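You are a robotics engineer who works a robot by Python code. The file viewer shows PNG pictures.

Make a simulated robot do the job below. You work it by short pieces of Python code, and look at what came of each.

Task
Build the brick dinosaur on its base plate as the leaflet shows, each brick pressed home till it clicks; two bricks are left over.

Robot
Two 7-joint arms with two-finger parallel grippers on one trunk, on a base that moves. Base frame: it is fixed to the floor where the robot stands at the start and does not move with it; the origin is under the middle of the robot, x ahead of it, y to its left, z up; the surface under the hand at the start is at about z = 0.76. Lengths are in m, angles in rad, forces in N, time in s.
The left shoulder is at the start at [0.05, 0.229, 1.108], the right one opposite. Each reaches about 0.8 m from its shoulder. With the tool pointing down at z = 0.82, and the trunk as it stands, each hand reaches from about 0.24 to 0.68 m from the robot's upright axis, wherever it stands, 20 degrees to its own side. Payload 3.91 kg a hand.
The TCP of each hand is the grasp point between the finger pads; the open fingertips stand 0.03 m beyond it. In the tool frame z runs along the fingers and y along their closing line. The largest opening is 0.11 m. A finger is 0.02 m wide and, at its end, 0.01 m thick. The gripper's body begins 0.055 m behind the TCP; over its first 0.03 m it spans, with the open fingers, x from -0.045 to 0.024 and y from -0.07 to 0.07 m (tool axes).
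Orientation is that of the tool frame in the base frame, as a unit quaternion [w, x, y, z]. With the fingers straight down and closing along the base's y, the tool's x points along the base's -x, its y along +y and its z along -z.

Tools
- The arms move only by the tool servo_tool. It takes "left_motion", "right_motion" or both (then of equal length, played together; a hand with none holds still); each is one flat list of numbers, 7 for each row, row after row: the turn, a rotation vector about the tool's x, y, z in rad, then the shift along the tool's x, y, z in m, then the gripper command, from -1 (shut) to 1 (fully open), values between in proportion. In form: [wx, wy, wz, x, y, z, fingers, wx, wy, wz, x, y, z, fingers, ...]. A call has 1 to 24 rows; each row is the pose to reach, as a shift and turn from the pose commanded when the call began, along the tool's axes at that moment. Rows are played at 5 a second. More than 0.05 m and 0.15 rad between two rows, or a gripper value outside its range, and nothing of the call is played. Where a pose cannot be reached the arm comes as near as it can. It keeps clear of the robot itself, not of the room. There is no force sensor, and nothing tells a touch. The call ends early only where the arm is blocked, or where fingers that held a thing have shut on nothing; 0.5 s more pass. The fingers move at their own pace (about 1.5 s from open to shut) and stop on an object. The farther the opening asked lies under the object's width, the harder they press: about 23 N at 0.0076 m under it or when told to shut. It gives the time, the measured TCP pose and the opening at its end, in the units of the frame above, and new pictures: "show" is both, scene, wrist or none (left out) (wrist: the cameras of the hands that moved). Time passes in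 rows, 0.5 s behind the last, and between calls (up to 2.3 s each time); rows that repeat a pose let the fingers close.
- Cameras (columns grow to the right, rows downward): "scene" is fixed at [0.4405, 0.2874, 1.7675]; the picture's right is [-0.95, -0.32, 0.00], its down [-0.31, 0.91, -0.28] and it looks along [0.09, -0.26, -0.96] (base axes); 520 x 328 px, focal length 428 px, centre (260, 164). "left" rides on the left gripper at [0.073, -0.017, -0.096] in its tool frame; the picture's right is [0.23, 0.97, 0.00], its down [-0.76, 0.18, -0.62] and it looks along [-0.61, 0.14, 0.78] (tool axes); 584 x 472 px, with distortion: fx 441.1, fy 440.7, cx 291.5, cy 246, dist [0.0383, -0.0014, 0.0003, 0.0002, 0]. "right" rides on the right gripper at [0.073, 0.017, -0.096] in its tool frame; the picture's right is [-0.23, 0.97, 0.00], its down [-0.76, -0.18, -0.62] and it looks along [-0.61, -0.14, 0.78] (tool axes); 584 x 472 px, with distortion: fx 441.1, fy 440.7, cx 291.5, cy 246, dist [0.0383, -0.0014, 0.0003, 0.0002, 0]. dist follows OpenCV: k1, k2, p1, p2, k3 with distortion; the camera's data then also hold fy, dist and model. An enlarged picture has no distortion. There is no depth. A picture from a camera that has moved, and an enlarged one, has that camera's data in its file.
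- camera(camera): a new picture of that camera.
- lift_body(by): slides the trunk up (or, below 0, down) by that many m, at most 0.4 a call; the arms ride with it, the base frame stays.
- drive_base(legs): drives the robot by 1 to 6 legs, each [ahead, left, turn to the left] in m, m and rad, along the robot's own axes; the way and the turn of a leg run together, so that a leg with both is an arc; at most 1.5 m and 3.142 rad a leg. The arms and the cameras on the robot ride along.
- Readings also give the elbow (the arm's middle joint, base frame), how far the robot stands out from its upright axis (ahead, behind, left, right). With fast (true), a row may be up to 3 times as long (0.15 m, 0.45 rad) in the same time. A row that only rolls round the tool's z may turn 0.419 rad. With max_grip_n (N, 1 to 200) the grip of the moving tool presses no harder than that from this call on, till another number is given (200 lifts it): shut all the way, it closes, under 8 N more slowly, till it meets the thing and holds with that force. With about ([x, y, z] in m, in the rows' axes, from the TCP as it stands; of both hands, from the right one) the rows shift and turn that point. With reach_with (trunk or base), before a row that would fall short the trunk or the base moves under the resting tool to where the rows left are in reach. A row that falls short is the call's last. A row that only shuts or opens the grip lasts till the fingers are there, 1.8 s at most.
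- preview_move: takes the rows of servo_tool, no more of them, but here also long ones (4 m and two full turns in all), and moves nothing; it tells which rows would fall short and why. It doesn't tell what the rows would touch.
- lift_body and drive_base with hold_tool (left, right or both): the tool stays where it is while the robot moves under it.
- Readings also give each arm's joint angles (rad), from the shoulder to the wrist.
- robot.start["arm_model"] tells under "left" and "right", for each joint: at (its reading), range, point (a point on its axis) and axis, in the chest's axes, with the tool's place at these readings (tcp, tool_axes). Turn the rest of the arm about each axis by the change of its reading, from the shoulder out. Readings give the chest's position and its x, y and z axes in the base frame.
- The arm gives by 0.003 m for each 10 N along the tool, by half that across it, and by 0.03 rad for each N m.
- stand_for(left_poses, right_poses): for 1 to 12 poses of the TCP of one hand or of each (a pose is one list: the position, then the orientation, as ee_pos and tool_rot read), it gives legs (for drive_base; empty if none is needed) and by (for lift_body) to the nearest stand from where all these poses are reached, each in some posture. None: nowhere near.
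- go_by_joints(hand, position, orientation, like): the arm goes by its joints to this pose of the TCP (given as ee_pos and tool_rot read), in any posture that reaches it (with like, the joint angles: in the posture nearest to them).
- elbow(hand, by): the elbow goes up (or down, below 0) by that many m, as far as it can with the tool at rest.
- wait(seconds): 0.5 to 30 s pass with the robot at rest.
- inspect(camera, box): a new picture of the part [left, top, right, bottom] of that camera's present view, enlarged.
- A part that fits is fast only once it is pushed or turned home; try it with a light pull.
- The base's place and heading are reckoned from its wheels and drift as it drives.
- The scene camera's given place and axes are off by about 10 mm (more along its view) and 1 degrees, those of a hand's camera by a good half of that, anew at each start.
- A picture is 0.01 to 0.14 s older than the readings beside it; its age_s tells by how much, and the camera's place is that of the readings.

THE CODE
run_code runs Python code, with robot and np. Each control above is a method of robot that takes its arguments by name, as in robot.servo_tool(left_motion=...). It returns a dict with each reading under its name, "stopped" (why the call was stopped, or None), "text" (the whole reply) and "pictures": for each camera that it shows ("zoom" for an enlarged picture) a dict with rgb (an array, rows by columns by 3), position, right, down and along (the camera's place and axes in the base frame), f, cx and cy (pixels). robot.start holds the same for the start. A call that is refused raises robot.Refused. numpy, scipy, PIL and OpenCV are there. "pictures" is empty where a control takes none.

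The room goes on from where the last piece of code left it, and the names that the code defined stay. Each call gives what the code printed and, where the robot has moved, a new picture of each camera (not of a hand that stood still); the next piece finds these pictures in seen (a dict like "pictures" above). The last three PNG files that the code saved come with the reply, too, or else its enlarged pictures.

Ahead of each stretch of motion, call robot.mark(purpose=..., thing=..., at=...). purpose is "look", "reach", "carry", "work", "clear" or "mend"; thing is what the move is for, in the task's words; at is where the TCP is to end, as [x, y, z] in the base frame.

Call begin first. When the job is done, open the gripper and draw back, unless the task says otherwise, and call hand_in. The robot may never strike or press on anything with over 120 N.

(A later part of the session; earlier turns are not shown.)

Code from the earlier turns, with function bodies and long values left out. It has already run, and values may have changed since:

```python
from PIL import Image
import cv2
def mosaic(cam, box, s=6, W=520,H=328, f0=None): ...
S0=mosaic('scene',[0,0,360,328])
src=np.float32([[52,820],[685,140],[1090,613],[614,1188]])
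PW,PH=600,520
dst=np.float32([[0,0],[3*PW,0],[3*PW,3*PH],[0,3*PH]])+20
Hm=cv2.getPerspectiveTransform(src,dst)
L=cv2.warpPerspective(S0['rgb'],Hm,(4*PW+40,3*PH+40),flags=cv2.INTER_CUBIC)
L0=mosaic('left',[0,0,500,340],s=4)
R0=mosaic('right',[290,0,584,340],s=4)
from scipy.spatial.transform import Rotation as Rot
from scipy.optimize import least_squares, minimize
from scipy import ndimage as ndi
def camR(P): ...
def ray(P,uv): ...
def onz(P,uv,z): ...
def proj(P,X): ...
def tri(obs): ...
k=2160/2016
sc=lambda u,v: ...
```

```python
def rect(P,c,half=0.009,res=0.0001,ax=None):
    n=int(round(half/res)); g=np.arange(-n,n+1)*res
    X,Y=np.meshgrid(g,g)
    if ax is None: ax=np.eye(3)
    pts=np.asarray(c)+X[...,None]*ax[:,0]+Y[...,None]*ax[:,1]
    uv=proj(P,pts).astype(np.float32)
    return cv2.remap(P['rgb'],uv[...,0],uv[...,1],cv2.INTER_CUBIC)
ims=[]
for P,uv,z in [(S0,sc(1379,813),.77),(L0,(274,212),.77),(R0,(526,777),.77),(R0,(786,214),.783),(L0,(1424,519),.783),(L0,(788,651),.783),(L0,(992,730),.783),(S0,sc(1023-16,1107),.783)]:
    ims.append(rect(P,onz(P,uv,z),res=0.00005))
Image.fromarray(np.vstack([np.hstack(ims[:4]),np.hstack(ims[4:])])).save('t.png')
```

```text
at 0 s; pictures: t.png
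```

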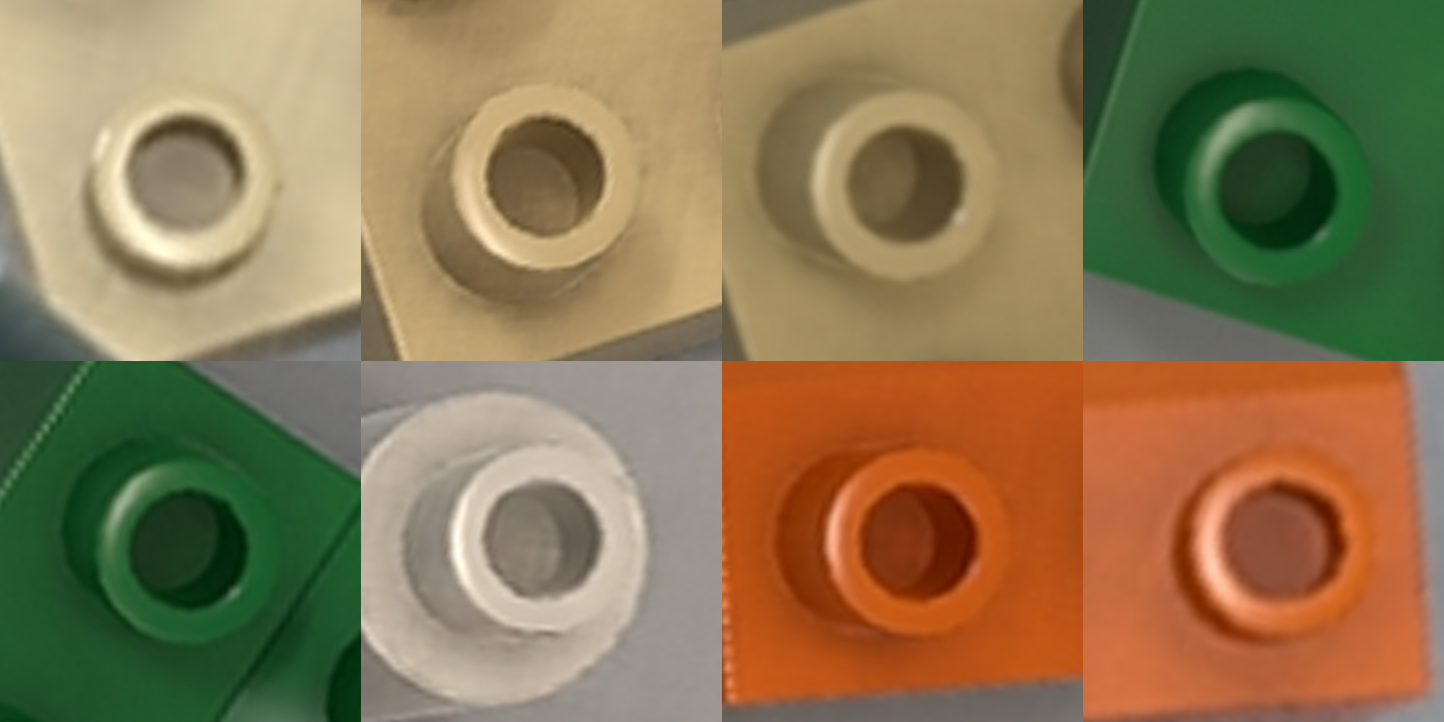

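```python
PIT=0.016; HB=0.0192; HP=0.0064; HS=0.0034
def grid(nx,ny): return np.array([[(i-(nx-1)/2),(j-(ny-1)/2)] for i in range(nx) for j in range(ny)])
TYP=dict(base=(grid(10,6),HP,(10,6)),b22=(grid(2,2),HB,(2,2)),b32=(grid(3,2),HB,(3,2)),p32=(grid(3,2),HP,(3,2)),arch=(grid(6,2),HB,(6,2)),
         s22=(np.array([[.5,-.5],[.5,.5]]),HB,(2,2)),s32=(np.array([[1,-.5],[1,.5]]),HB,(3,2)),cyl=(np.zeros((1,2)),HB,(1,1)))
KIND=dict(plate='base',g1='b22',g2='b22',g3='b22',y='b22',g32='b32',y32='b32',red='p32',arch='arch',o1='s22',o2='s22',gs='s32',w1='cyl',w2='cyl')
def Rz(a): return Rot.from_rotvec([0,0,a]).as_matrix()
def studs_local(kind,pit=None):
    g,h,_=TYP[kind]; pit=pit or PIT
    return np.c_[g*pit,np.full(len(g),h+HS)]
def find_stud(P,c,search=0.003,ax=None,r0=0.00295,dbg=False):
    res=0.0001; half=search+0.0052
    uv=proj(P,c); Hh,Ww=P['rgb'].shape[:2]
    if not(10<uv[0]<Ww-10 and 10<uv[1]<Hh-10) or (c-P['position'])@P['along']<0.02: return None
    if ax is None: ax=np.eye(3)
    im=rect(P,c,half,res,ax).astype(np.float32)
    g=np.log(im.max(2)*0.5+im.mean(2)*0.5+8); g=cv2.GaussianBlur(g,(0,0),1.0)
    n=g.shape[0]//2
    m=int(round(0.0042/res)); yy,xx=np.mgrid[-m:m+1,-m:m+1]; rr=np.hypot(xx,yy)+1e-9
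    gy,gx=np.gradient(g); mag=np.hypot(gx,gy)+0.02
    w=np.exp(-0.5*((rr-r0/res)/1.5)**2); w/=w.sum()
    sco=cv2.filter2D(gx/mag,-1,(w*xx/rr).astype(np.float32))+cv2.filter2D(gy/mag,-1,(w*yy/rr).astype(np.float32))
    s=int(search/res); sub=sco[n-s:n+s+1,n-s:n+s+1]; iy,ix=np.unravel_index(sub.argmax(),sub.shape)
    best=sub.max()
    if best<0.25: return None
    cx,cy,r=ix+n-s,iy+n-s,r0/res
    th=np.linspace(0,2*np.pi,72,endpoint=False)
    for it in range(2):
        rs=r+np.arange(-5,5.01,0.25)
        prof=ndi.map_coordinates(g,[cy+np.outer(np.sin(th),rs),cx+np.outer(np.cos(th),rs)],order=1)
        prof=np.exp(prof)
        d=ndi.gaussian_filter1d(prof,3,axis=1,order=1,mode='nearest'); j=d.argmax(1); re=rs[j]; st=d.max(1)/prof.mean(1)*4
        ex=cx+re*np.cos(th); ey=cy+re*np.sin(th)
        f=least_squares(lambda p:np.hypot(ex-p[0],ey-p[1])-p[2],[cx,cy,r],loss='cauchy',f_scale=0.5)
        cx,cy,r=f.x; inl=np.mean((np.abs(f.fun)<1.0)&(st>0.012))
    if inl<0.7 or abs(r*res-r0)>0.0004: return None
    X=c+(cx-n)*res*ax[:,0]+(cy-n)*res*ax[:,1]
    return dict(uv=proj(P,X),X=X,r=r*res,inl=inl,sc=best)
Z0=0.76
def studs_world(kind,pose):  # pose x,y,zbottom,yaw
    return studs_local(kind)@Rz(pose[3]).T+np.asarray(pose[:3])
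def guess(P,name,i,uvi,j=None,uvj=None):
    kind=KIND[name]; Lc=studs_local(kind); z=Z0+Lc[0,2]
    a=onz(P,uvi,z)
    if j is None: return np.array([a[0],a[1],Z0,0]),1
    b=onz(P,uvj,z); d=b-a; dl=Lc[j]-Lc[i]
    yaw=np.arctan2(d[1],d[0])-np.arctan2(dl[1],dl[0])
    c=(a+b)/2-Rz(yaw)@((Lc[i]+Lc[j])/2)
    return np.array([c[0],c[1],Z0,yaw]),np.linalg.norm(d)/np.linalg.norm(dl)
G={}
for n,a in dict(plate=(0,sc(1489,676),59,sc(1122,627)),g1=(0,sc(927,826),3,sc(874,834)),g2=(0,sc(882,1377),3,sc(830,1406)),g3=(0,sc(532,1417),3,sc(508,1471)),y=(0,sc(924,965),3,sc(894,1009)),
   g32=(0,sc(1087,792),5,sc(1055,867)),y32=(0,sc(899,1613),5,sc(817,1658)),red=(0,sc(1463,505),5,sc(1386,495)),arch=(0,sc(1145,1398),11,sc(959,1489)),
   o1=(0,sc(1006,1107),1,sc(1040,1122)),o2=(0,sc(817,1149),1,sc(779,1144)),gs=(0,sc(1668,840),1,sc(1704,840)),w1=(0,sc(1113,1011)),w2=(0,sc(1523,537))).items():
    G[n],s=guess(S0,n,*a); print(n,G[n],np.degrees(G[n][3]).round(1),round(s,3))
def detect(P,name,pose,search=0.003,kind=None):
    out=[]
    for i,X in enumerate(studs_world(kind or KIND[name],pose)):
        d=find_stud(P,X,search)
        if d: out.append((name,i,d['uv'],d))
    return out
oS=[]
for n in G:
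    o=detect(S0,n,G[n]); oS+=o; print(n,len(o),np.mean([q[3]['r'] for q in o]))
```

```text
plate [ 0.6379 -0.0814  0.76   -0.3204] -18.4 1.011
g1 [ 0.7728  0.0581  0.76   -0.2973] -17.0 1.016
g2 [0.698  0.2854 0.76   0.0624] 3.6 1.031
g3 [0.8179 0.3483 0.76   0.7817] 44.8 0.995
y [0.7424 0.1218 0.76   0.5761] 33.0 0.993
g32 [0.7031 0.034  0.76   1.0898] 62.4 1.015
y32 [0.6604 0.3726 0.76   0.3648] 20.9 0.991
red [ 0.6115 -0.169   0.76   -0.276 ] -15.8 0.993
arch [0.6151 0.2788 0.76   0.5871] 33.6 0.999
o1 [0.6756 0.1495 0.76   1.4863] 85.2 0.992
o2 [ 0.7584  0.2082  0.76   -1.373 ] -78.7 1.008
gs [ 0.4549 -0.0625  0.76   -4.3834] -251.2 0.972
w1 [0.6567 0.1037 0.76   0.    ] 0.0 1
w2 [ 0.5615 -0.1602  0.76    0.    ] 0.0 1
plate 60 0.003012203801716496
g1 3 0.003027567355587885
g2 4 0.0030863702463562116
g3 4 0.0029804923981674334
y 4 0.0030198788776738127
g32 2 0.003190445241543525
y32 2 0.003017945642295833
red 6 0.003059500482153051
arch 12 0.0031148783581061534
o1 2 0.003089784884008296
o2 2 0.0030167065620668333
gs 2 0.003025704596374488
w1 1 0.0030616355709771363
w2 1 0.0029651383708303846
at 0 s; pictures: none, as the robot has not moved
```

```python
def corr(P,c):
    R=camR(P); R2=R@Rot.from_rotvec(c[:3]).as_matrix(); Q=dict(P)
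    Q['position']=P['position']+R@c[3:6]; Q['right'],Q['down'],Q['along']=R2.T
    return Q
def pnp(P,X,uv,c0=None,prior=(0.03,0.03)):
    f=least_squares(lambda c:np.r_[(proj(corr(P,c),X)-uv).ravel(),c[:3]/prior[0],c[3:]/prior[1]],np.zeros(6) if c0 is None else c0,loss='soft_l1')
    return f.x,f.fun[:-6].reshape(-1,2)
SW=lambda n:studs_world(KIND[n],G[n])
cL,res=pnp(L0,np.array([SW('plate')[5],SW('plate')[59],SW('w1')[0],SW('arch')[0],SW('arch')[11],SW('g3')[0]]),np.array([(274,212),(138,700),(788,651),(1424,519),(1562,766),(1451,1224)]));print(cL,res)
cR,res=pnp(R0,np.array([SW('plate')[0],SW('plate')[54],SW('plate')[59],SW('w2')[0],SW('gs')[0],SW('gs')[1]]),np.array([(526,777),(376,1230),(663,1248),(249,882),(812,296),(786,214)]));print(cR,res)
oL=[];oR=[]
for n in G:
    oL+=detect(corr(L0,cL),n,G[n]); oR+=detect(corr(R0,cR),n,G[n])
def draw(P,obs,fn=None):
    im=P['rgb'].copy()
    for o in obs: cv2.drawMarker(im,tuple(int(round(x)) for x in o[2]),(255,0,255),cv2.MARKER_CROSS,14,2)
    if fn: Image.fromarray(im).save(fn)
    return im
Image.fromarray(np.hstack([draw(L0,oL),draw(R0,oR)])).resize((1588,680)).save('t.png')
print(len(oL),len(oR))
```

```text
[-0.0038  0.0003 -0.0022 -0.0183  0.0031  0.0023] [[-0.019   5.2694]
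 [-0.7856 -1.0642]
 [ 0.3783 -1.5405]
 [ 0.2398  0.5663]
 [-0.7267 -0.3575]
 [ 1.0742  0.2977]]
[ 0.0019  0.005  -0.0009 -0.0108  0.0166  0.014 ] [[-1.6998  2.3514]
 [ 1.2904 -0.3905]
 [-0.4138  0.1814]
 [ 0.2072 -0.302 ]
 [ 0.1658 -1.0689]
 [ 0.0921  0.3603]]
64 61
at 0 s; pictures: t.png
```

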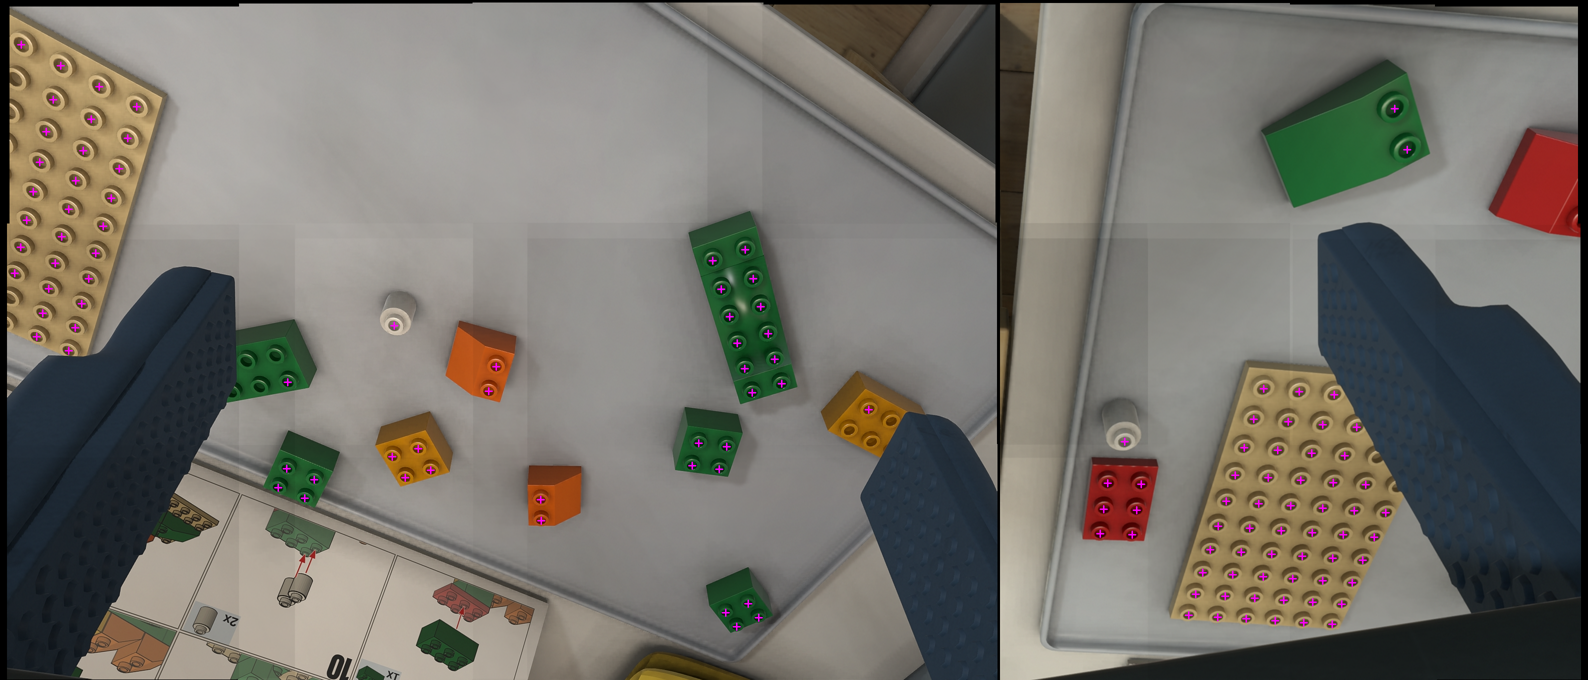

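```python
G['g32'],_=guess(S0,'g32',0,sc(1051,795),5,sc(1091,864))
G['y32'],_=guess(S0,'y32',0,sc(868,1588),5,sc(848,1683))
oS=[];oL=[];oR=[]
for n in G:
    oS+=detect(S0,n,G[n]); oL+=detect(corr(L0,cL),n,G[n]); oR+=detect(corr(R0,cR),n,G[n])
print(len(oS),len(oL),len(oR))
def nogb(P): return {a:b for a,b in P.items() if a!='rgb'}
VIEWS=[dict(cam='scene',P=nogb(S0),stand=0,obs=oS),dict(cam='left',P=nogb(L0),stand=0,obs=oL),dict(cam='right',P=nogb(R0),stand=0,obs=oR)]
names=list(G)
def ba0():
    x0=np.r_[np.zeros(18),Z0,PIT,HB-HP,np.concatenate([G[n][[0,1,3]] for n in names])]
    def fun(x):
        C=dict(scene=x[:6],left=x[6:12],right=x[12:18]); z0,pit,dh=x[18:21]; r=[]
        for V in VIEWS:
            X=[]
            for n,i,uv,_ in V['obs']:
                p=x[21+3*names.index(n):][:3]; g,h,_=TYP[KIND[n]]
                X.append(Rz(p[2])@np.r_[g[i]*pit,0]+np.r_[p[:2],z0+HS+HP+(dh if h==HB else 0)])
            r.append(((proj(corr(V['P'],C[V['cam']]),np.array(X))-np.array([o[2] for o in V['obs']]))/0.4).ravel())
        r.append(np.r_[x[:3]/0.012,x[3:6]/0.01,x[6:9]/0.007,x[9:12]/0.004,x[12:15]/0.007,x[15:18]/0.004])
        return np.concatenate(r)
    f=least_squares(fun,x0,x_scale=0.001,loss='soft_l1')
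    sd=np.sqrt(np.diag(np.linalg.inv(f.jac.T@f.jac)))
    return f,sd
f,sd=ba0()
print(f.x[:18].reshape(3,6));print(sd[:18].reshape(3,6));print(f.x[18:21]*1000,sd[18:21]*1000,np.sqrt(np.mean(f.fun**2)),np.abs(f.fun).max())
for i,n in enumerate(names): print(n,f.x[21+3*i:][:2],np.degrees(f.x[23+3*i]).round(1),sd[21+3*i:][:3])
```

```text
111 70 61
Traceback (most recent call last):
  File "code9", line 26, in <module>
    f,sd=ba0()
         ~~~^^
  File "code9", line 24, in ba0
    sd=np.sqrt(np.diag(np.linalg.inv(f.jac.T@f.jac)))
                       ~~~~~~~~~~~~~^^^^^^^^^^^^^^^
numpy.linalg.LinAlgError: Singular matrix
at 0 s; pictures: none, as the robot has not moved
```

```python
def ba0():
    x0=np.r_[np.zeros(18),Z0,PIT,HB-HP,np.concatenate([G[n][[0,1,3]] for n in names])]
    def fun(x):
        C=dict(scene=x[:6],left=x[6:12],right=x[12:18]); z0,pit,dh=x[18:21]; r=[]
        for V in VIEWS:
            X=[]
            for n,i,uv,_ in V['obs']:
                p=x[21+3*names.index(n):][:3]; g,h,_=TYP[KIND[n]]
                X.append(Rz(p[2])@np.r_[g[i]*pit,0]+np.r_[p[:2],z0+HS+HP+(dh if h==HB else 0)])
            r.append(((proj(corr(V['P'],C[V['cam']]),np.array(X))-np.array([o[2] for o in V['obs']]))/0.4).ravel())
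        r.append(np.r_[x[:3]/0.012,x[3:6]/0.01,x[6:9]/0.007,x[9:12]/0.004,x[12:15]/0.007,x[15:18]/0.004])
        return np.concatenate(r)
    f=least_squares(fun,x0,x_scale=0.001,loss='soft_l1')
    sd=np.sqrt(np.diag(np.linalg.inv(f.jac.T@f.jac+np.eye(len(x0)))))
    return f,sd
f,sd=ba0()
print(f.x[:18].reshape(3,6));print(sd[:18].reshape(3,6));print(f.x[18:21]*1000,sd[18:21]*1000,np.sqrt(np.mean(f.fun**2)),np.abs(f.fun).max())
for i,n in enumerate(names): print(n,f.x[21+3*i:][:2],np.degrees(f.x[23+3*i]).round(1),sd[21+3*i:][:3])
```

```text
[[-0.0222  0.0148  0.0022 -0.0075 -0.0033 -0.007 ]
 [-0.0077  0.0019  0.0059 -0.0008 -0.0045 -0.0035]
 [-0.0027  0.0075  0.0012  0.0025  0.0011  0.003 ]]
[[0.0012 0.0019 0.0051 0.005  0.0034 0.0098]
 [0.0007 0.0033 0.0041 0.0034 0.0039 0.0041]
 [0.0007 0.0034 0.0041 0.0043 0.0035 0.0041]]
[762.5749  16.0495  12.8795] [7.0693 0.2338 0.2361] 0.23149446655642628 1.848944139322445
plate [ 0.6225 -0.0634] -18.5 [0.0056 0.0037 0.0053]
g1 [0.758  0.0745] -17.3 [0.0072 0.0037 0.0071]
g2 [0.6864 0.3016] 3.7 [0.0066 0.0051 0.0068]
g3 [0.8064 0.3635] 45.4 [0.0081 0.0059 0.0071]
y [0.7287 0.1381] 32.5 [0.0069 0.0038 0.0069]
g32 [0.6884 0.0507] 114.4 [0.0064 0.0035 0.0066]
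y32 [0.6494 0.3895] 73.3 [0.0063 0.006  0.0061]
red [ 0.5957 -0.15  ] -15.4 [0.0054 0.0044 0.0058]
arch [0.6031 0.2955] 33.4 [0.0057 0.0049 0.0054]
o1 [0.6626 0.1658] 85.3 [0.0062 0.0038 0.0093]
o2 [0.745  0.2243] -78.2 [0.0072 0.0044 0.0099]
gs [ 0.4406 -0.0453] -251.9 [0.004  0.0034 0.0074]
w1 [0.6431 0.1203] -21.5 [0.0059 0.0036 1.    ]
w2 [ 0.5464 -0.1425] -26.3 [0.0049 0.0043 1.    ]
at 0 s; pictures: none, as the robot has not moved
```

```python
CAL=dict(scene=f.x[:6].copy(),left=f.x[6:12].copy(),right=f.x[12:18].copy()); Z0=f.x[18]
for i,n in enumerate(names): G[n]=np.r_[f.x[21+3*i:][:2],Z0,f.x[23+3*i]]
S0b=mosaic('scene',[200,0,520,328],s=3)
Image.fromarray(S0b['rgb']).save('t.png')
L0b=mosaic('left',[300,0,584,240],s=2);R0b=mosaic('right',[0,0,400,240],s=2)
Image.fromarray(np.hstack([R0b['rgb'],L0b['rgb']])).save('t2.png')
def Rdown(psi): return Rz(psi)@np.diag([-1.,1,-1])
def quat(R): q=Rot.from_matrix(R).as_quat(); return [q[3],q[0],q[1],q[2]]
def Rq(q): return Rot.from_quat([q[1],q[2],q[3],q[0]]).as_matrix()
def pose7(p,psi): return [float(a) for a in list(p)+quat(Rdown(np.radians(psi)))]
zt=0.797
lp=[pose7([*G['g3'][:2],zt],45),pose7([*G['g1'][:2],zt],-17),pose7([*G['g2'][:2],zt],4),pose7([*G['o2'][:2],zt],102),pose7([0.638,-0.068,zt+.006],-18.5),pose7([0.577,-0.048,0.93],-18.5)]
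rp=[pose7([*G['gs'][:2],zt],-72),pose7([0.676,-0.081,zt+.006],-18.5),pose7([*G['red'][:2],zt],-15),pose7([0.577,-0.048,0.93],-18.5)]
print(robot.stand_for(left_poses=lp,right_poses=rp))
```

```text
{'stopped': None, 'text': 'legs: [[0.225, 0.225, 0.0], [0.0, 0.0, -0.524]]\nby: -0.1', 'legs': [[0.225, 0.225, 0.0], [0.0, 0.0, -0.524]], 'by': -0.1, 'pictures': {}}
at 0 s; pictures: scene, t.png, t2.png
```

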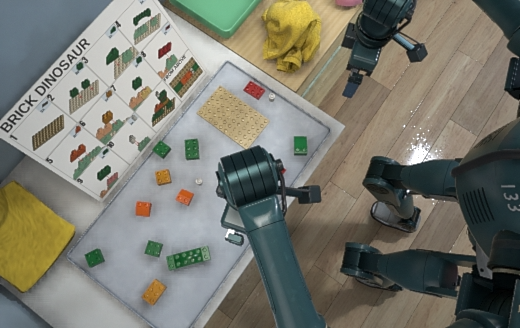

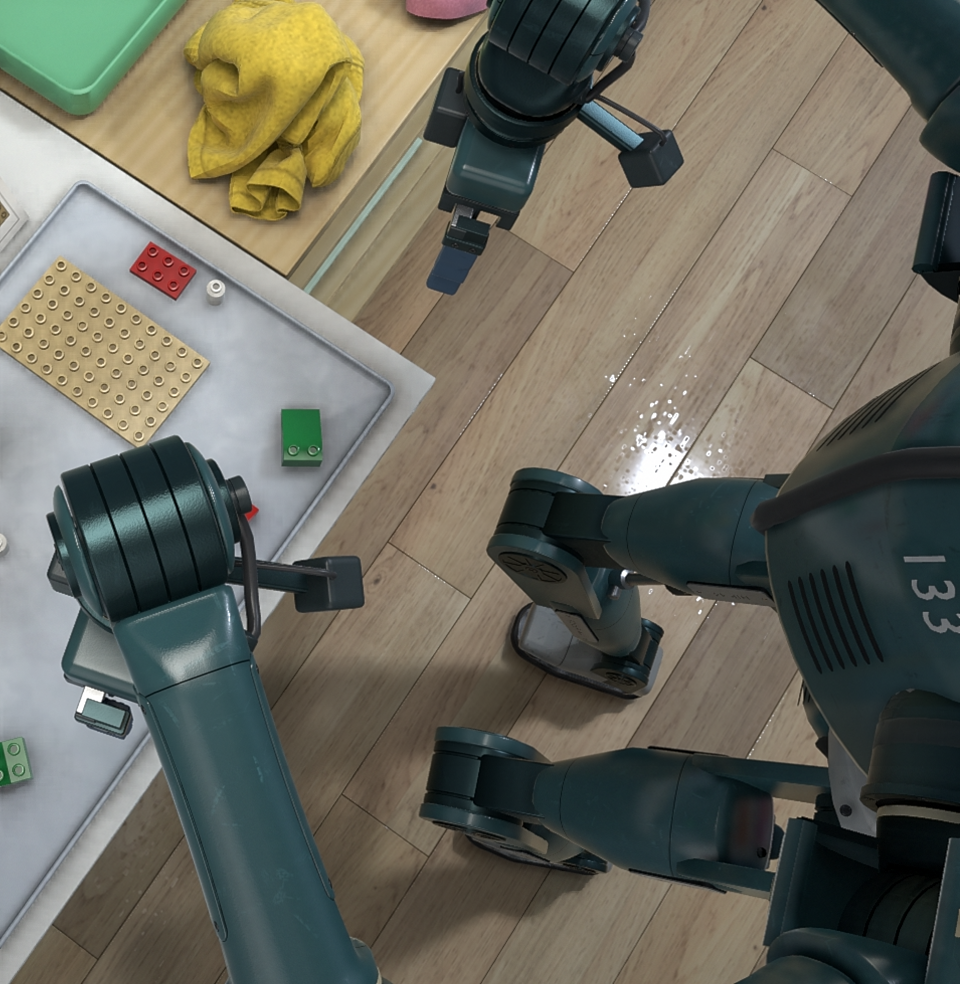

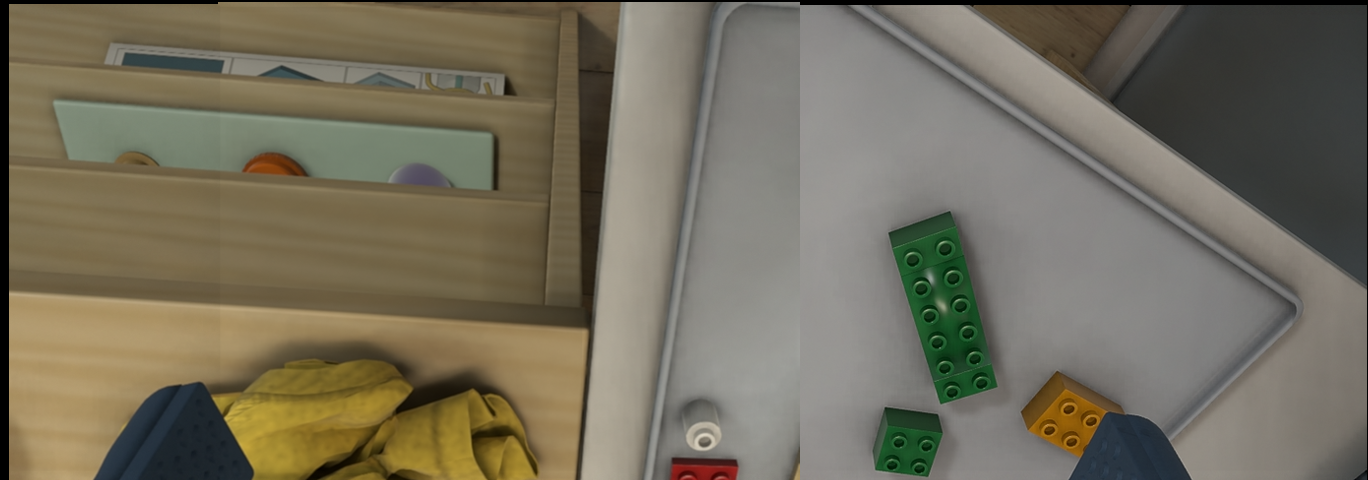

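```python
Sc=corr(S0,CAL['scene']); Sb=corr(S0b,CAL['scene'])
for z in (0.3,0.4,0.5,0.6): print(z,onz(Sb,(500,510),z),onz(Sb,(428,775),z))
print('toe',onz(Sb,(507,630),0.02),'chest',onz(Sb,(765,560),1.0))
e1=onz(Sc,sc(1932,707),Z0);e2=onz(Sc,sc(1140,1835),Z0); vv=(e2-e1)/np.linalg.norm(e2-e1); uu=np.array([vv[1],-vv[0],0]); print(e1,e2,np.degrees(np.arctan2(uu[1],uu[0])),e1@uu,e1@vv)
for n in G: print(n,round(G[n][:3]@uu,3),round(G[n][:3]@vv,3))
Lc=corr(L0,CAL['left']); Rc=corr(R0,CAL['right'])
for nm,o in dict(lf=[(Sc,sc(572,1133)),(Lc,(1095,1207))],lf2=[(Sc,(779,990)),(Lc,(793,1110))],lf3=[(Sc,(812,673)),(Lc,(355,1262))],shelf=[(Sc,sc(1657,513)),(corr(R0b,CAL['right']),(587,327))],tray=[(Sc,sc(372,1440)),(Lc,(1468,1320))]).items():
    X,e=tri(o); print(nm,X,X@uu,X@vv,e)
AM=robot.start['arm_model']
def fk(h,q):
    m=AM[h]; R=np.eye(3); t=np.zeros(3); pts=[]
    for i in range(7):
        p=np.array(m['point'][i]); a=np.array(m['axis'][i]); a=a/np.linalg.norm(a)
        pts.append(R@p+t)
        Ri=Rot.from_rotvec(a*(q[i]-m['at'][i])).as_matrix()
        t=R@(p-Ri@p)+t; R=R@Ri
    return R@np.array(m['tcp'])+t,R@np.array(m['tool_axes']).T,pts
m=AM['left'];P_=np.array(m['point']);print(np.linalg.norm(P_[3]-P_[1]),np.linalg.norm(P_[5]-P_[3]))
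```

```text
0.3 [ 0.1853 -0.1896  0.3   ] [0.1835 0.1347 0.3   ]
0.4 [ 0.2031 -0.1572  0.4   ] [0.2014 0.1452 0.4   ]
0.5 [ 0.2209 -0.1248  0.5   ] [0.2193 0.1556 0.5   ]
0.6 [ 0.2387 -0.0923  0.6   ] [0.2373 0.166  0.6   ]
toe [ 0.0824 -0.118   0.02  ] chest [0.1454 0.0155 1.    ]
[ 0.3486 -0.132   0.7626] [0.5194 0.4266 0.7626] -17.001425423715087 0.3719784552489428 -0.024300784180990388
plate 0.614 0.121
g1 0.703 0.293
g2 0.568 0.489
g3 0.665 0.583
y 0.656 0.345
g32 0.643 0.25
y32 0.507 0.562
red 0.613 0.031
arch 0.49 0.459
o1 0.585 0.352
o2 0.647 0.432
gs 0.435 0.085
w1 0.58 0.303
w2 0.564 0.024
lf [0.8455 0.24   0.7639] 0.7384010023104735 0.4767870511171214 [0.00011576025873401253, 0.00011576025873405361]
lf2 [0.8172 0.1353 0.7695] 0.7419743198902672 0.3683185444583597 [0.00023789077987588334, 0.00023789077987583862]
lf3 [0.8255 0.0267 0.8487] 0.7816319541788371 0.266861047800415 [8.838386340502183e-05, 8.8383863405028e-05]
shelf [ 0.4937 -0.1838  0.7585] 0.5258801717245936 -0.031386777310935275 [0.0003399168152317481, 0.0003399168152316485]
tray [0.8699 0.3826 0.7672] 0.7199884372546292 0.6202725181696251 [7.318669761690103e-05, 7.318669761722487e-05]
0.3106315341365071 0.3006276434395214
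at 0 s; pictures: none, as the robot has not moved
```

```python
def ik(h,p,R,elb,q0=None):
    m=AM[h]; q0=np.array(m['at']) if q0 is None else q0
    def fun(q):
        pp,RR,pts=fk(h,q)
        return np.r_[(pp-p)*10,Rot.from_matrix(RR.T@R).as_rotvec(),(pts[3][2]-elb)*0.3]
    f=least_squares(fun,q0); return f.x,np.abs(f.fun[:6]).max()
st=0.125*uu+0.17*vv; hd=np.radians(-17)
def chk(h,p,psi,elb=-0.08):
    pc=Rz(-hd)@(np.array(p)-st)-[0,0,1.1076]; q0=np.array(AM[h]['at']); q0[6]+=(np.radians(psi)-hd)*(1 if h=='left' else -1)
    q,e=ik(h,pc,Rdown(np.radians(psi)-hd),elb,q0); rg=np.array(AM[h]['range']); print(h,np.round(p,3),psi,q.round(2),round(e,4),'margin',np.minimum(q-rg[:,0],rg[:,1]-q).min().round(2))
for n,psi in dict(g1=-17,g2=4,g3=45,arch=33,o1=85,o2=102,y=32,g32=114,w1=0).items(): chk('left',[*G[n][:2],zt],psi)
for psi in (-18.5,71.5,161.5):
    chk('left',[0.638,-0.068,zt+.006],psi);chk('left',[0.577,-0.048,.92],psi)
for n,psi in dict(gs=-72,red=-15,w2=-100,g32=-66).items(): chk('right',[*G[n][:2],zt],psi)
chk('right',[0.676,-0.081,zt+.006],-18.5);chk('right',[0.577,-0.048,.92],-18.5);chk('right',[0.577,-0.048,.92],-108.5)
def intool(P,rd,h):
    R=Rq(rd[h+'_tool_rot']); p=np.array(rd[h+'_ee_pos']); Q=dict(P)
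    Q['position']=R.T@(P['position']-p)
    for k_ in('right','down','along'): Q[k_]=R.T@P[k_]
    return Q
def onplane(P,uv,n,d):
    r=ray(P,uv); return P['position']+r*(d-P['position']@n)/(r@n)
print(robot.start['left_tool_rot'],robot.start['left_ee_pos'])
print(nogb(intool(L0,robot.start,'left')),nogb(intool(R0,robot.start,'right')))
Lt=intool(Lc,robot.start,'left')
for uv,y in [((468,553),-.055),((472,760),-.055),((1815,826),.055),((1722,995),.055)]: print(onplane(Lt,uv,np.array([0,1,0]),y))
R0f=mosaic('right',[0,60,584,400],s=3); Image.fromarray(R0f['rgb']).save('t.png')
L0f=mosaic('left',[0,100,584,420],s=3); Image.fromarray(L0f['rgb']).save('t2.png')
```

```text
left [0.758 0.075 0.797] -17 [ 1.3   0.3  -1.47  1.02 -1.81  1.45 -2.43] 0.0 margin 0.56
left [0.686 0.302 0.797] 4 [ 1.04  1.06 -1.27  1.75 -1.85  1.45 -2.1 ] 0.0 margin 0.55
left [0.806 0.364 0.797] 45 [ 1.15  0.89 -1.25  1.13 -1.8   1.45 -1.85] 0.0 margin 0.56
left [0.603 0.295 0.797] 33 [ 0.9   1.17 -1.22  2.08 -1.92  1.46 -1.38] 0.0 margin 0.43
left [0.663 0.166 0.797] 85 [ 1.23  0.73 -1.5   1.71 -1.84  1.45 -0.37] 0.0 margin 0.55
left [0.745 0.224 0.797] 102 [ 1.21  0.76 -1.41  1.42 -1.81  1.45 -0.41] 0.0 margin 0.56
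left [0.729 0.138 0.797] 32 [ 1.27  0.56 -1.48  1.36 -1.81  1.45 -1.48] 0.0 margin 0.56
left [0.688 0.051 0.797] 114 [ 1.3   0.35 -1.54  1.32 -1.81  1.45  0.13] 0.0 margin 0.56
left [0.643 0.12  0.797] 0 [ 1.26  0.61 -1.55  1.7  -1.84  1.45 -1.74] 0.0 margin 0.55
left [ 0.638 -0.068  0.803] -18.5 [ 1.31 -0.01 -1.54  1.07 -1.82  1.47 -2.08] 0.0 margin 0.39
left [ 0.577 -0.048  0.92 ] -18.5 [ 1.29  0.06 -1.21  1.47 -1.9   1.87 -1.85] 0.0 margin 0.14
left [ 0.638 -0.068  0.803] 71.5 [ 1.31 -0.01 -1.54  1.07 -1.82  1.47 -0.51] 0.0 margin 0.39
left [ 0.577 -0.048  0.92 ] 71.5 [ 1.29  0.06 -1.21  1.47 -1.9   1.87 -0.28] 0.0 margin 0.14
left [ 0.638 -0.068  0.803] 161.5 [ 1.31 -0.01 -1.54  1.07 -1.82  1.47  1.06] 0.0 margin 0.39
left [ 0.577 -0.048  0.92 ] 161.5 [ 1.29  0.05 -1.21  1.47 -1.9   1.87  1.29] 0.0 margin 0.14
right [ 0.441 -0.045  0.797] -72 [ 1.28  0.58 -1.72  2.17 -1.95  1.46 -0.55] 0.0 margin 0.34
right [ 0.596 -0.15   0.797] -15 [ 1.27  0.57 -1.52  1.55 -1.82  1.45 -2.18] 0.0 margin 0.56
right [ 0.546 -0.142  0.797] -100 [ 1.25  0.67 -1.54  1.78 -1.85  1.45 -0.57] 0.0 margin 0.55
right [0.688 0.051 0.797] -66 [ 1.3  -0.16 -1.53  0.84 -1.82  1.45 -1.28] 0.0 margin 0.24
right [ 0.676 -0.081  0.803] -18.5 [ 1.3   0.21 -1.5   1.12 -1.81  1.47 -2.21] 0.0 margin 0.54
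right [ 0.577 -0.048  0.92 ] -18.5 [ 1.27  0.35 -1.2   1.71 -1.82  1.87 -1.84] 0.0 margin 0.14
right [ 0.577 -0.048  0.92 ] -108.5 [ 1.27  0.35 -1.2   1.71 -1.82  1.87 -0.27] 0.0 margin 0.14
[0.0, 0.0, 1.0, 0.0] [0.4907, 0.1826, 1.0901]
{'position': array([ 0.0728, -0.0173, -0.0957]), 'right': array([ 0.2273,  0.9739, -0.0003]), 'down': array([-0.7619,  0.1777, -0.6228]), 'along': array([-0.6064,  0.1418,  0.7824]), 'f': 1764.4, 'cx': 1166.0, 'cy': 984.0} {'position': array([ 0.0723,  0.0172, -0.0951]), 'right': array([-0.2236,  0.9746,  0.0005]), 'down': array([-0.7625, -0.1744, -0.6232]), 'along': array([-0.6073, -0.1398,  0.7821]), 'f': 1764.4, 'cx': 6.0, 'cy': 984.0}
[ 0.0132 -0.055   0.0222]
[-0.0045 -0.055   0.0221]
[0.0079 0.055  0.0311]
[-0.0114  0.055   0.031 ]
at 0 s; pictures: t.png, t2.png
```

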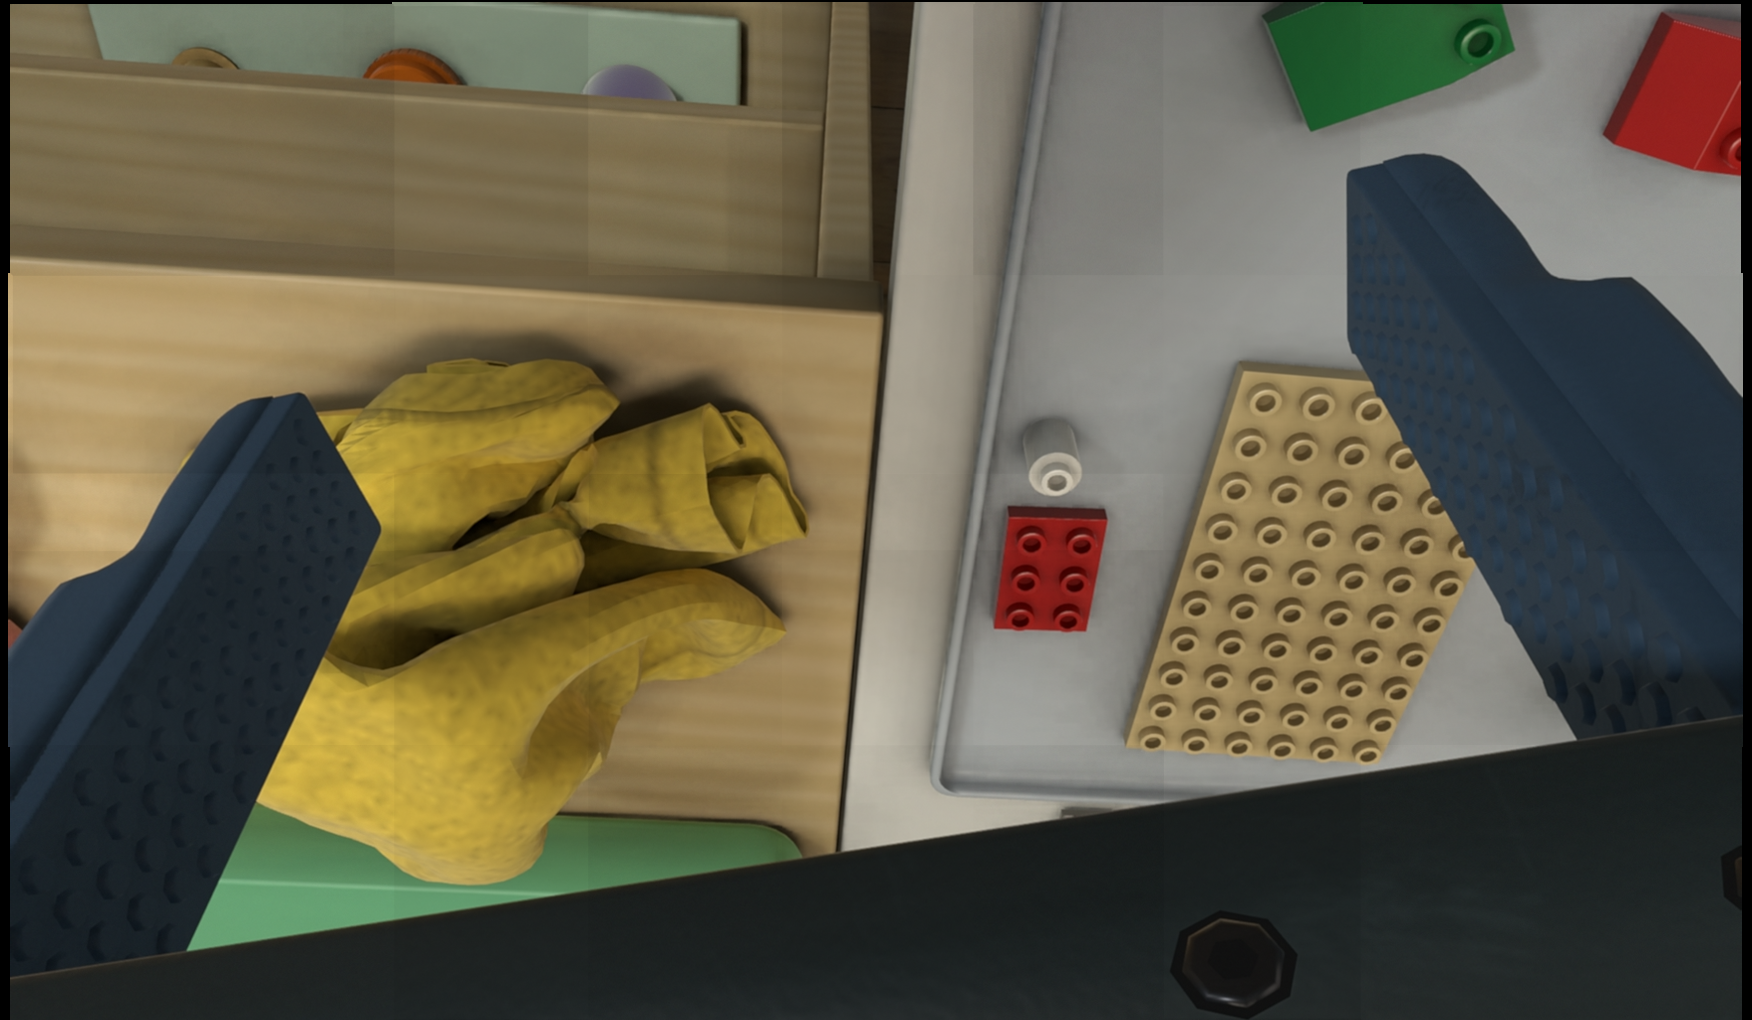

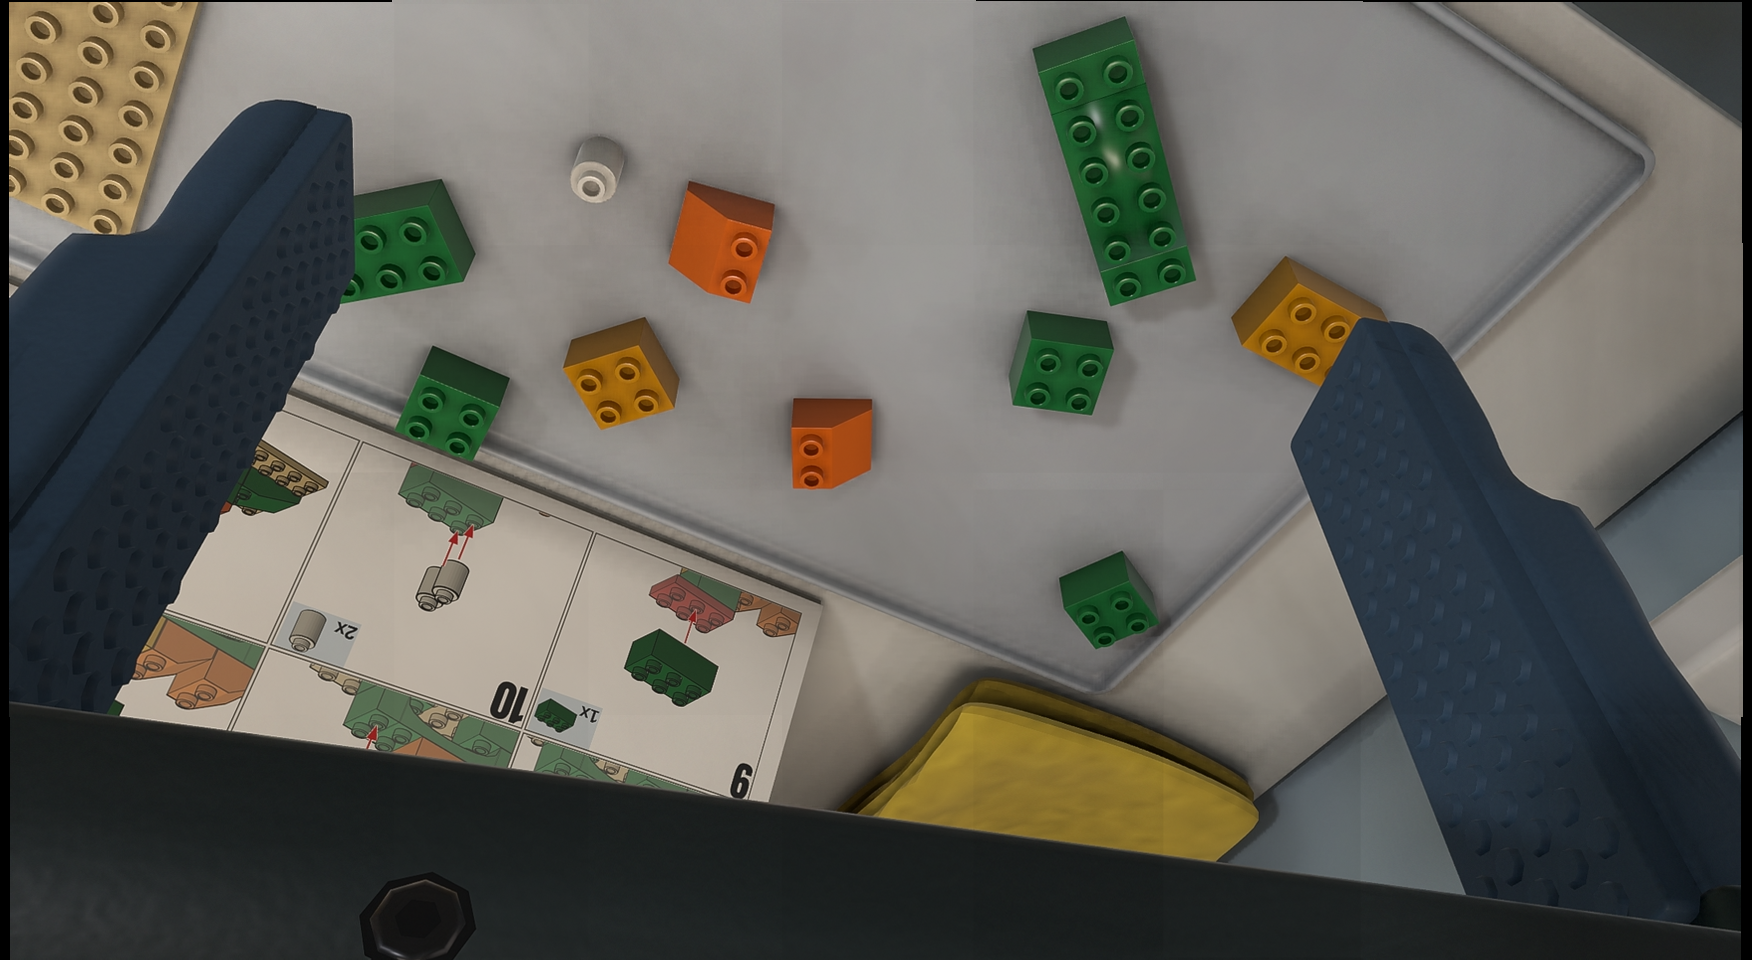

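```python
FING=[dict(cam='left',P=nogb(intool(L0f,robot.start,'left')),w=0.11,obs=[((1,-1),(351,112)),((-1,-1),(355,272)),((1,1),(1360,316)),((-1,1),(1290,446))]),
      dict(cam='right',P=nogb(intool(R0f,robot.start,'right')),w=0.11,obs=[((1,-1),(303,391)),((-1,-1),(382,529)),((1,1),(1346,170)),((-1,1),(1347,341))])]
th=hd; Vm=np.array([[np.sin(th),-(1-np.cos(th))],[1-np.cos(th),np.sin(th)]])/th
leg=np.linalg.solve(Vm,st[:2]); print(leg)
robot.mark(purpose='reach',thing='green 2x2 brick',at=[float(a) for a in st+Rz(hd)@np.array(robot.start['left_ee_pos'])])
r=robot.drive_base(legs=[[float(leg[0]),float(leg[1]),float(th)]]); print(r['text']); RD=r
```

```text
[0.1493 0.1502]
t: 2.2
left_ee_pos: [0.6847, 0.1527, 1.09]
left_tool_rot: [0.0, 0.149, 0.989, 0.001]
left_width: 0.1101
left_joint angles: [1.899, 0.634, -1.504, 1.496, -1.319, 1.845, -2.236]
left_elbow: [0.5633, 0.4143, 1.1946]
right_ee_pos: [0.4786, -0.148, 1.0083]
right_tool_rot: [0.0, 0.149, 0.989, 0.001]
right_width: 0.11
right_joint angles: [1.379, 0.728, -1.026, 2.053, -1.504, 2.004, -1.841]
right_elbow: [0.3144, -0.3665, 1.0722]
trunk travel left (down, up): [-0.328, 0.175]
robot x, y, heading: [0.163, 0.1231, -0.302]
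stands out: [0.538, 0.295, 0.461, 0.492]
chest position: [0.1616, 0.1239, 1.1077]
chest axes: [[0.9555, -0.2951, -0.0002], [0.2951, 0.9555, -0.0002], [0.0002, 0.0001, 1.0]]
at 2 s; pictures: scene, right, left
```

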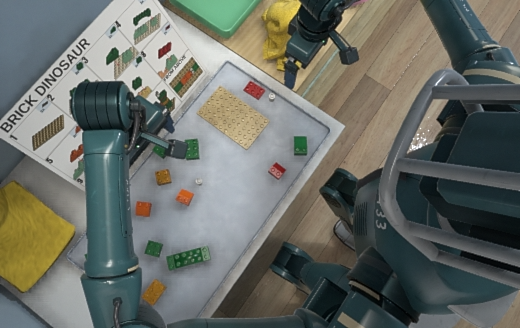

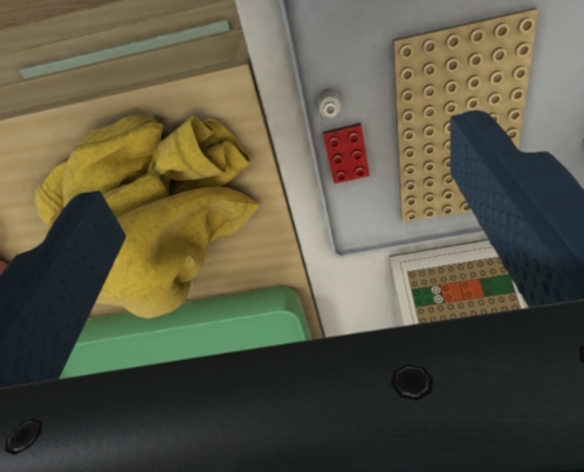

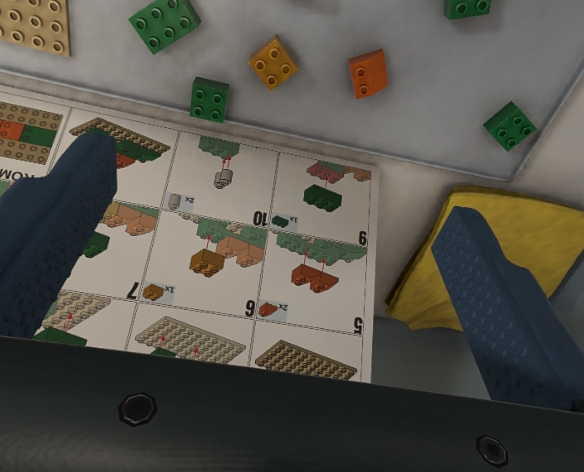

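```python
def shot(cam,s=3,box=None):
    return mosaic(cam,box or [0,0,584,400],s=s)
def detect_all(P,cam,objs=None,search=0.006):
    Q=corr(P,CAL[cam]); o=[]
    objs=objs or [n for n in G if n not in GONE]
    for n in objs: o+=detect(Q,n,G[n],search)
    if len(o)<4: return o
    X=np.array([studs_world(KIND[a[0]],G[a[0]])[a[1]] for a in o]); uv=np.array([a[2] for a in o])
    f=least_squares(lambda c:np.r_[(proj(corr(Q,c),X)-uv).ravel(),c/0.01],np.zeros(6),loss='soft_l1',x_scale=0.001)
    e=np.linalg.norm(f.fun[:-6].reshape(-1,2),axis=1)
    keep=e<2.5
    print(cam,'studs',len(o),'kept',keep.sum(),'rms',np.sqrt(np.mean(e[keep]**2)).round(2),'pose corr',f.x,'dropped',[(a[0],a[1],round(b,1)) for a,b in zip(o,e) if b>=2.5][:12])
    return [a for a,k_ in zip(o,keep) if k_]
GONE=set(); ST0=np.zeros(3); TIPW=0.009
def ba(free_pitch=False,verbose=True):
    global Z0,ST0,TIPW
    nm=list(G); nv=len(VIEWS); o0=25; o1=o0+3*len(nm)
    x0=np.r_[CAL['scene'],CAL['left'],CAL['right'],Z0,PIT,HB-HP,ST0,TIPW,np.concatenate([G[n][[0,1,3]] for n in nm]),np.concatenate([V.get('n',np.zeros(6)) for V in VIEWS])]
    pre=[]
    for V in VIEWS:
        pre.append((np.array([nm.index(o[0]) for o in V['obs']]),np.array([TYP[KIND[o[0]]][0][o[1]] for o in V['obs']]),np.array([TYP[KIND[o[0]]][1]>0.01 for o in V['obs']]),np.array([o[2] for o in V['obs']]),camR(V['P'])))
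    def fun(x):
        C=dict(scene=x[:6],left=x[6:12],right=x[12:18]); z0,pit,dh=x[18:21]; s0=x[21:24]; r=[]
        ob=x[o0:o1].reshape(-1,3); vn=x[o1:].reshape(-1,6)
        for V,(idx,g,tall,uv,R),n in zip(VIEWS,pre,vn):
            p=ob[idx]; c,s=np.cos(p[:,2]),np.sin(p[:,2])
            X=np.c_[p[:,0]+pit*(c*g[:,0]-s*g[:,1]),p[:,1]+pit*(s*g[:,0]+c*g[:,1]),z0+HS+HP+dh*tall]
            if V['stand']==0 and V['cam']!='scene': X=X@Rz(s0[2]).T+[s0[0],s0[1],0]
            cc=C[V['cam']]+n; P=V['P']
            Y=((X-P['position'])@R-cc[3:])@Rot.from_rotvec(cc[:3]).as_matrix()
            r.append(((Y[:,:2]/Y[:,2:]*P['f']+[P['cx'],P['cy']]-uv)/0.3).ravel())
        for F in FING:
            X=np.array([[a[0]*x[24],a[1]*F['w']/2,0.03] for a,_ in F['obs']])
            r.append(((proj(corr(F['P'],C[F['cam']]),X)-np.array([u for _,u in F['obs']]))/3).ravel())
        r.append(np.r_[x[:3]/0.015,x[3:6]/0.012,x[6:9]/0.007,x[9:12]/0.004,x[12:15]/0.007,x[15:18]/0.004,s0/0.008,(vn/[.001,.001,.001,.0005,.0005,.0005]).ravel(),(ob[:,2]-x0[o0:o1][2::3])])
        if not free_pitch: r.append(np.array([pit-PIT,dh-(HB-HP)])/1e-6)
        return np.concatenate(r)
    f=least_squares(fun,x0,x_scale=0.001,loss='soft_l1',f_scale=2,max_nfev=30)
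    sd=np.sqrt(np.diag(np.linalg.inv(f.jac.T@f.jac))); x=f.x
    if verbose:
        print('cal mm/mrad\n',x[:18].reshape(3,6)*1e3,'\nsd\n',sd[6:18].reshape(2,6)*1e3); print('z0,pit,dh,st0,tip',x[18:25]*1e3,sd[18:25]*1e3,'rms',np.sqrt(np.mean(f.fun**2)))
        print('view noise',(x[o1:].reshape(-1,6)*1e3).round(2)[-6:])
    if not free_pitch:
        for i,c in enumerate(('scene','left','right')): CAL[c]=x[6*i:6*i+6].copy()
        Z0=x[18]; ST0=x[21:24].copy(); TIPW=x[24]
        for i,n in enumerate(nm): G[n]=np.r_[x[o0+3*i:][:2],Z0,x[o0+2+3*i]]
        for V,n in zip(VIEWS,x[o1:].reshape(-1,6)): V['n']=n.copy()
    return f
L1=shot('left');R1=shot('right')
for c,P in(('left',L1),('right',R1)): VIEWS.append(dict(cam=c,P=nogb(P),stand=1,obs=detect_all(P,c)))
f=ba(True);f=ba()
Image.fromarray(np.vstack([draw(L1,VIEWS[-2]['obs']),draw(R1,VIEWS[-1]['obs'])])).resize((730,1000)).save('t.png')
```

```text
left studs 30 kept 30 rms 0.31 pose corr [ 0.0012  0.002  -0.0032  0.0032  0.0024  0.0025] dropped []
right studs 49 kept 49 rms 0.31 pose corr [ 0.0008  0.0038 -0.0053  0.0045  0.0023  0.0036] dropped []
cal mm/mrad
 [[-22.0875  16.4847   7.6688  -5.621   -2.506   -6.8358]
 [ -7.3538   1.1569   6.421    1.0989  -4.8012  -2.2618]
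 [ -2.949    7.1795   1.194    4.3084   0.1949   3.2178]] 
sd
 [[0.9932 1.1654 1.2719 0.2376 0.2312 0.3904]
 [0.8263 1.2194 1.2837 0.2467 0.2048 0.3739]]
z0,pit,dh,st0,tip [761.7863  16.0565  12.8817   3.8417  -0.1985   5.1511   9.6078] [0.8062 0.0295 0.1001 0.6398 0.7507 1.0068 0.1349] rms 0.2691836367001969
view noise [[-0.08  0.06  0.03 -0.01 -0.   -0.01]
 [-0.29  0.29 -0.1   0.03  0.34 -0.45]
 [ 0.22  0.03  0.49 -0.03  0.03 -0.03]
 [-0.04 -0.37  0.52 -0.15 -0.08 -0.1 ]
 [-0.16  0.27 -0.75  0.19 -0.36  0.59]]
cal mm/mrad
 [[-22.6281  15.0846   3.0889  -7.3974  -3.5987  -4.9988]
 [ -7.9466   2.7968   4.8284   0.8921  -4.8985  -2.0465]
 [ -2.9599   8.7818  -0.2953   4.2597   0.2906   3.5692]] 
sd
 [[1.0013 1.2563 1.4013 0.2448 0.2283 0.4059]
 [0.8512 1.3699 1.468  0.2702 0.2165 0.4433]]
z0,pit,dh,st0,tip [763.0014  16.0002  12.8      0.3748   0.4675   2.3735   9.5776] [0.4767 0.001  0.001  0.8916 1.0998 1.1924 0.1366] rms 0.44152231955247373
view noise [[-0.27  0.18  0.48  0.03 -0.04  0.45]
 [ 0.18 -0.17  0.43 -0.33 -0.01 -0.76]
 [ 0.11 -0.32  0.92  0.44  0.27 -0.05]
 [-0.75  0.75 -1.    0.91  1.02  0.9 ]
 [-0.81  1.85 -2.14  2.81  1.53  2.06]]
at 2 s; pictures: t.png
```

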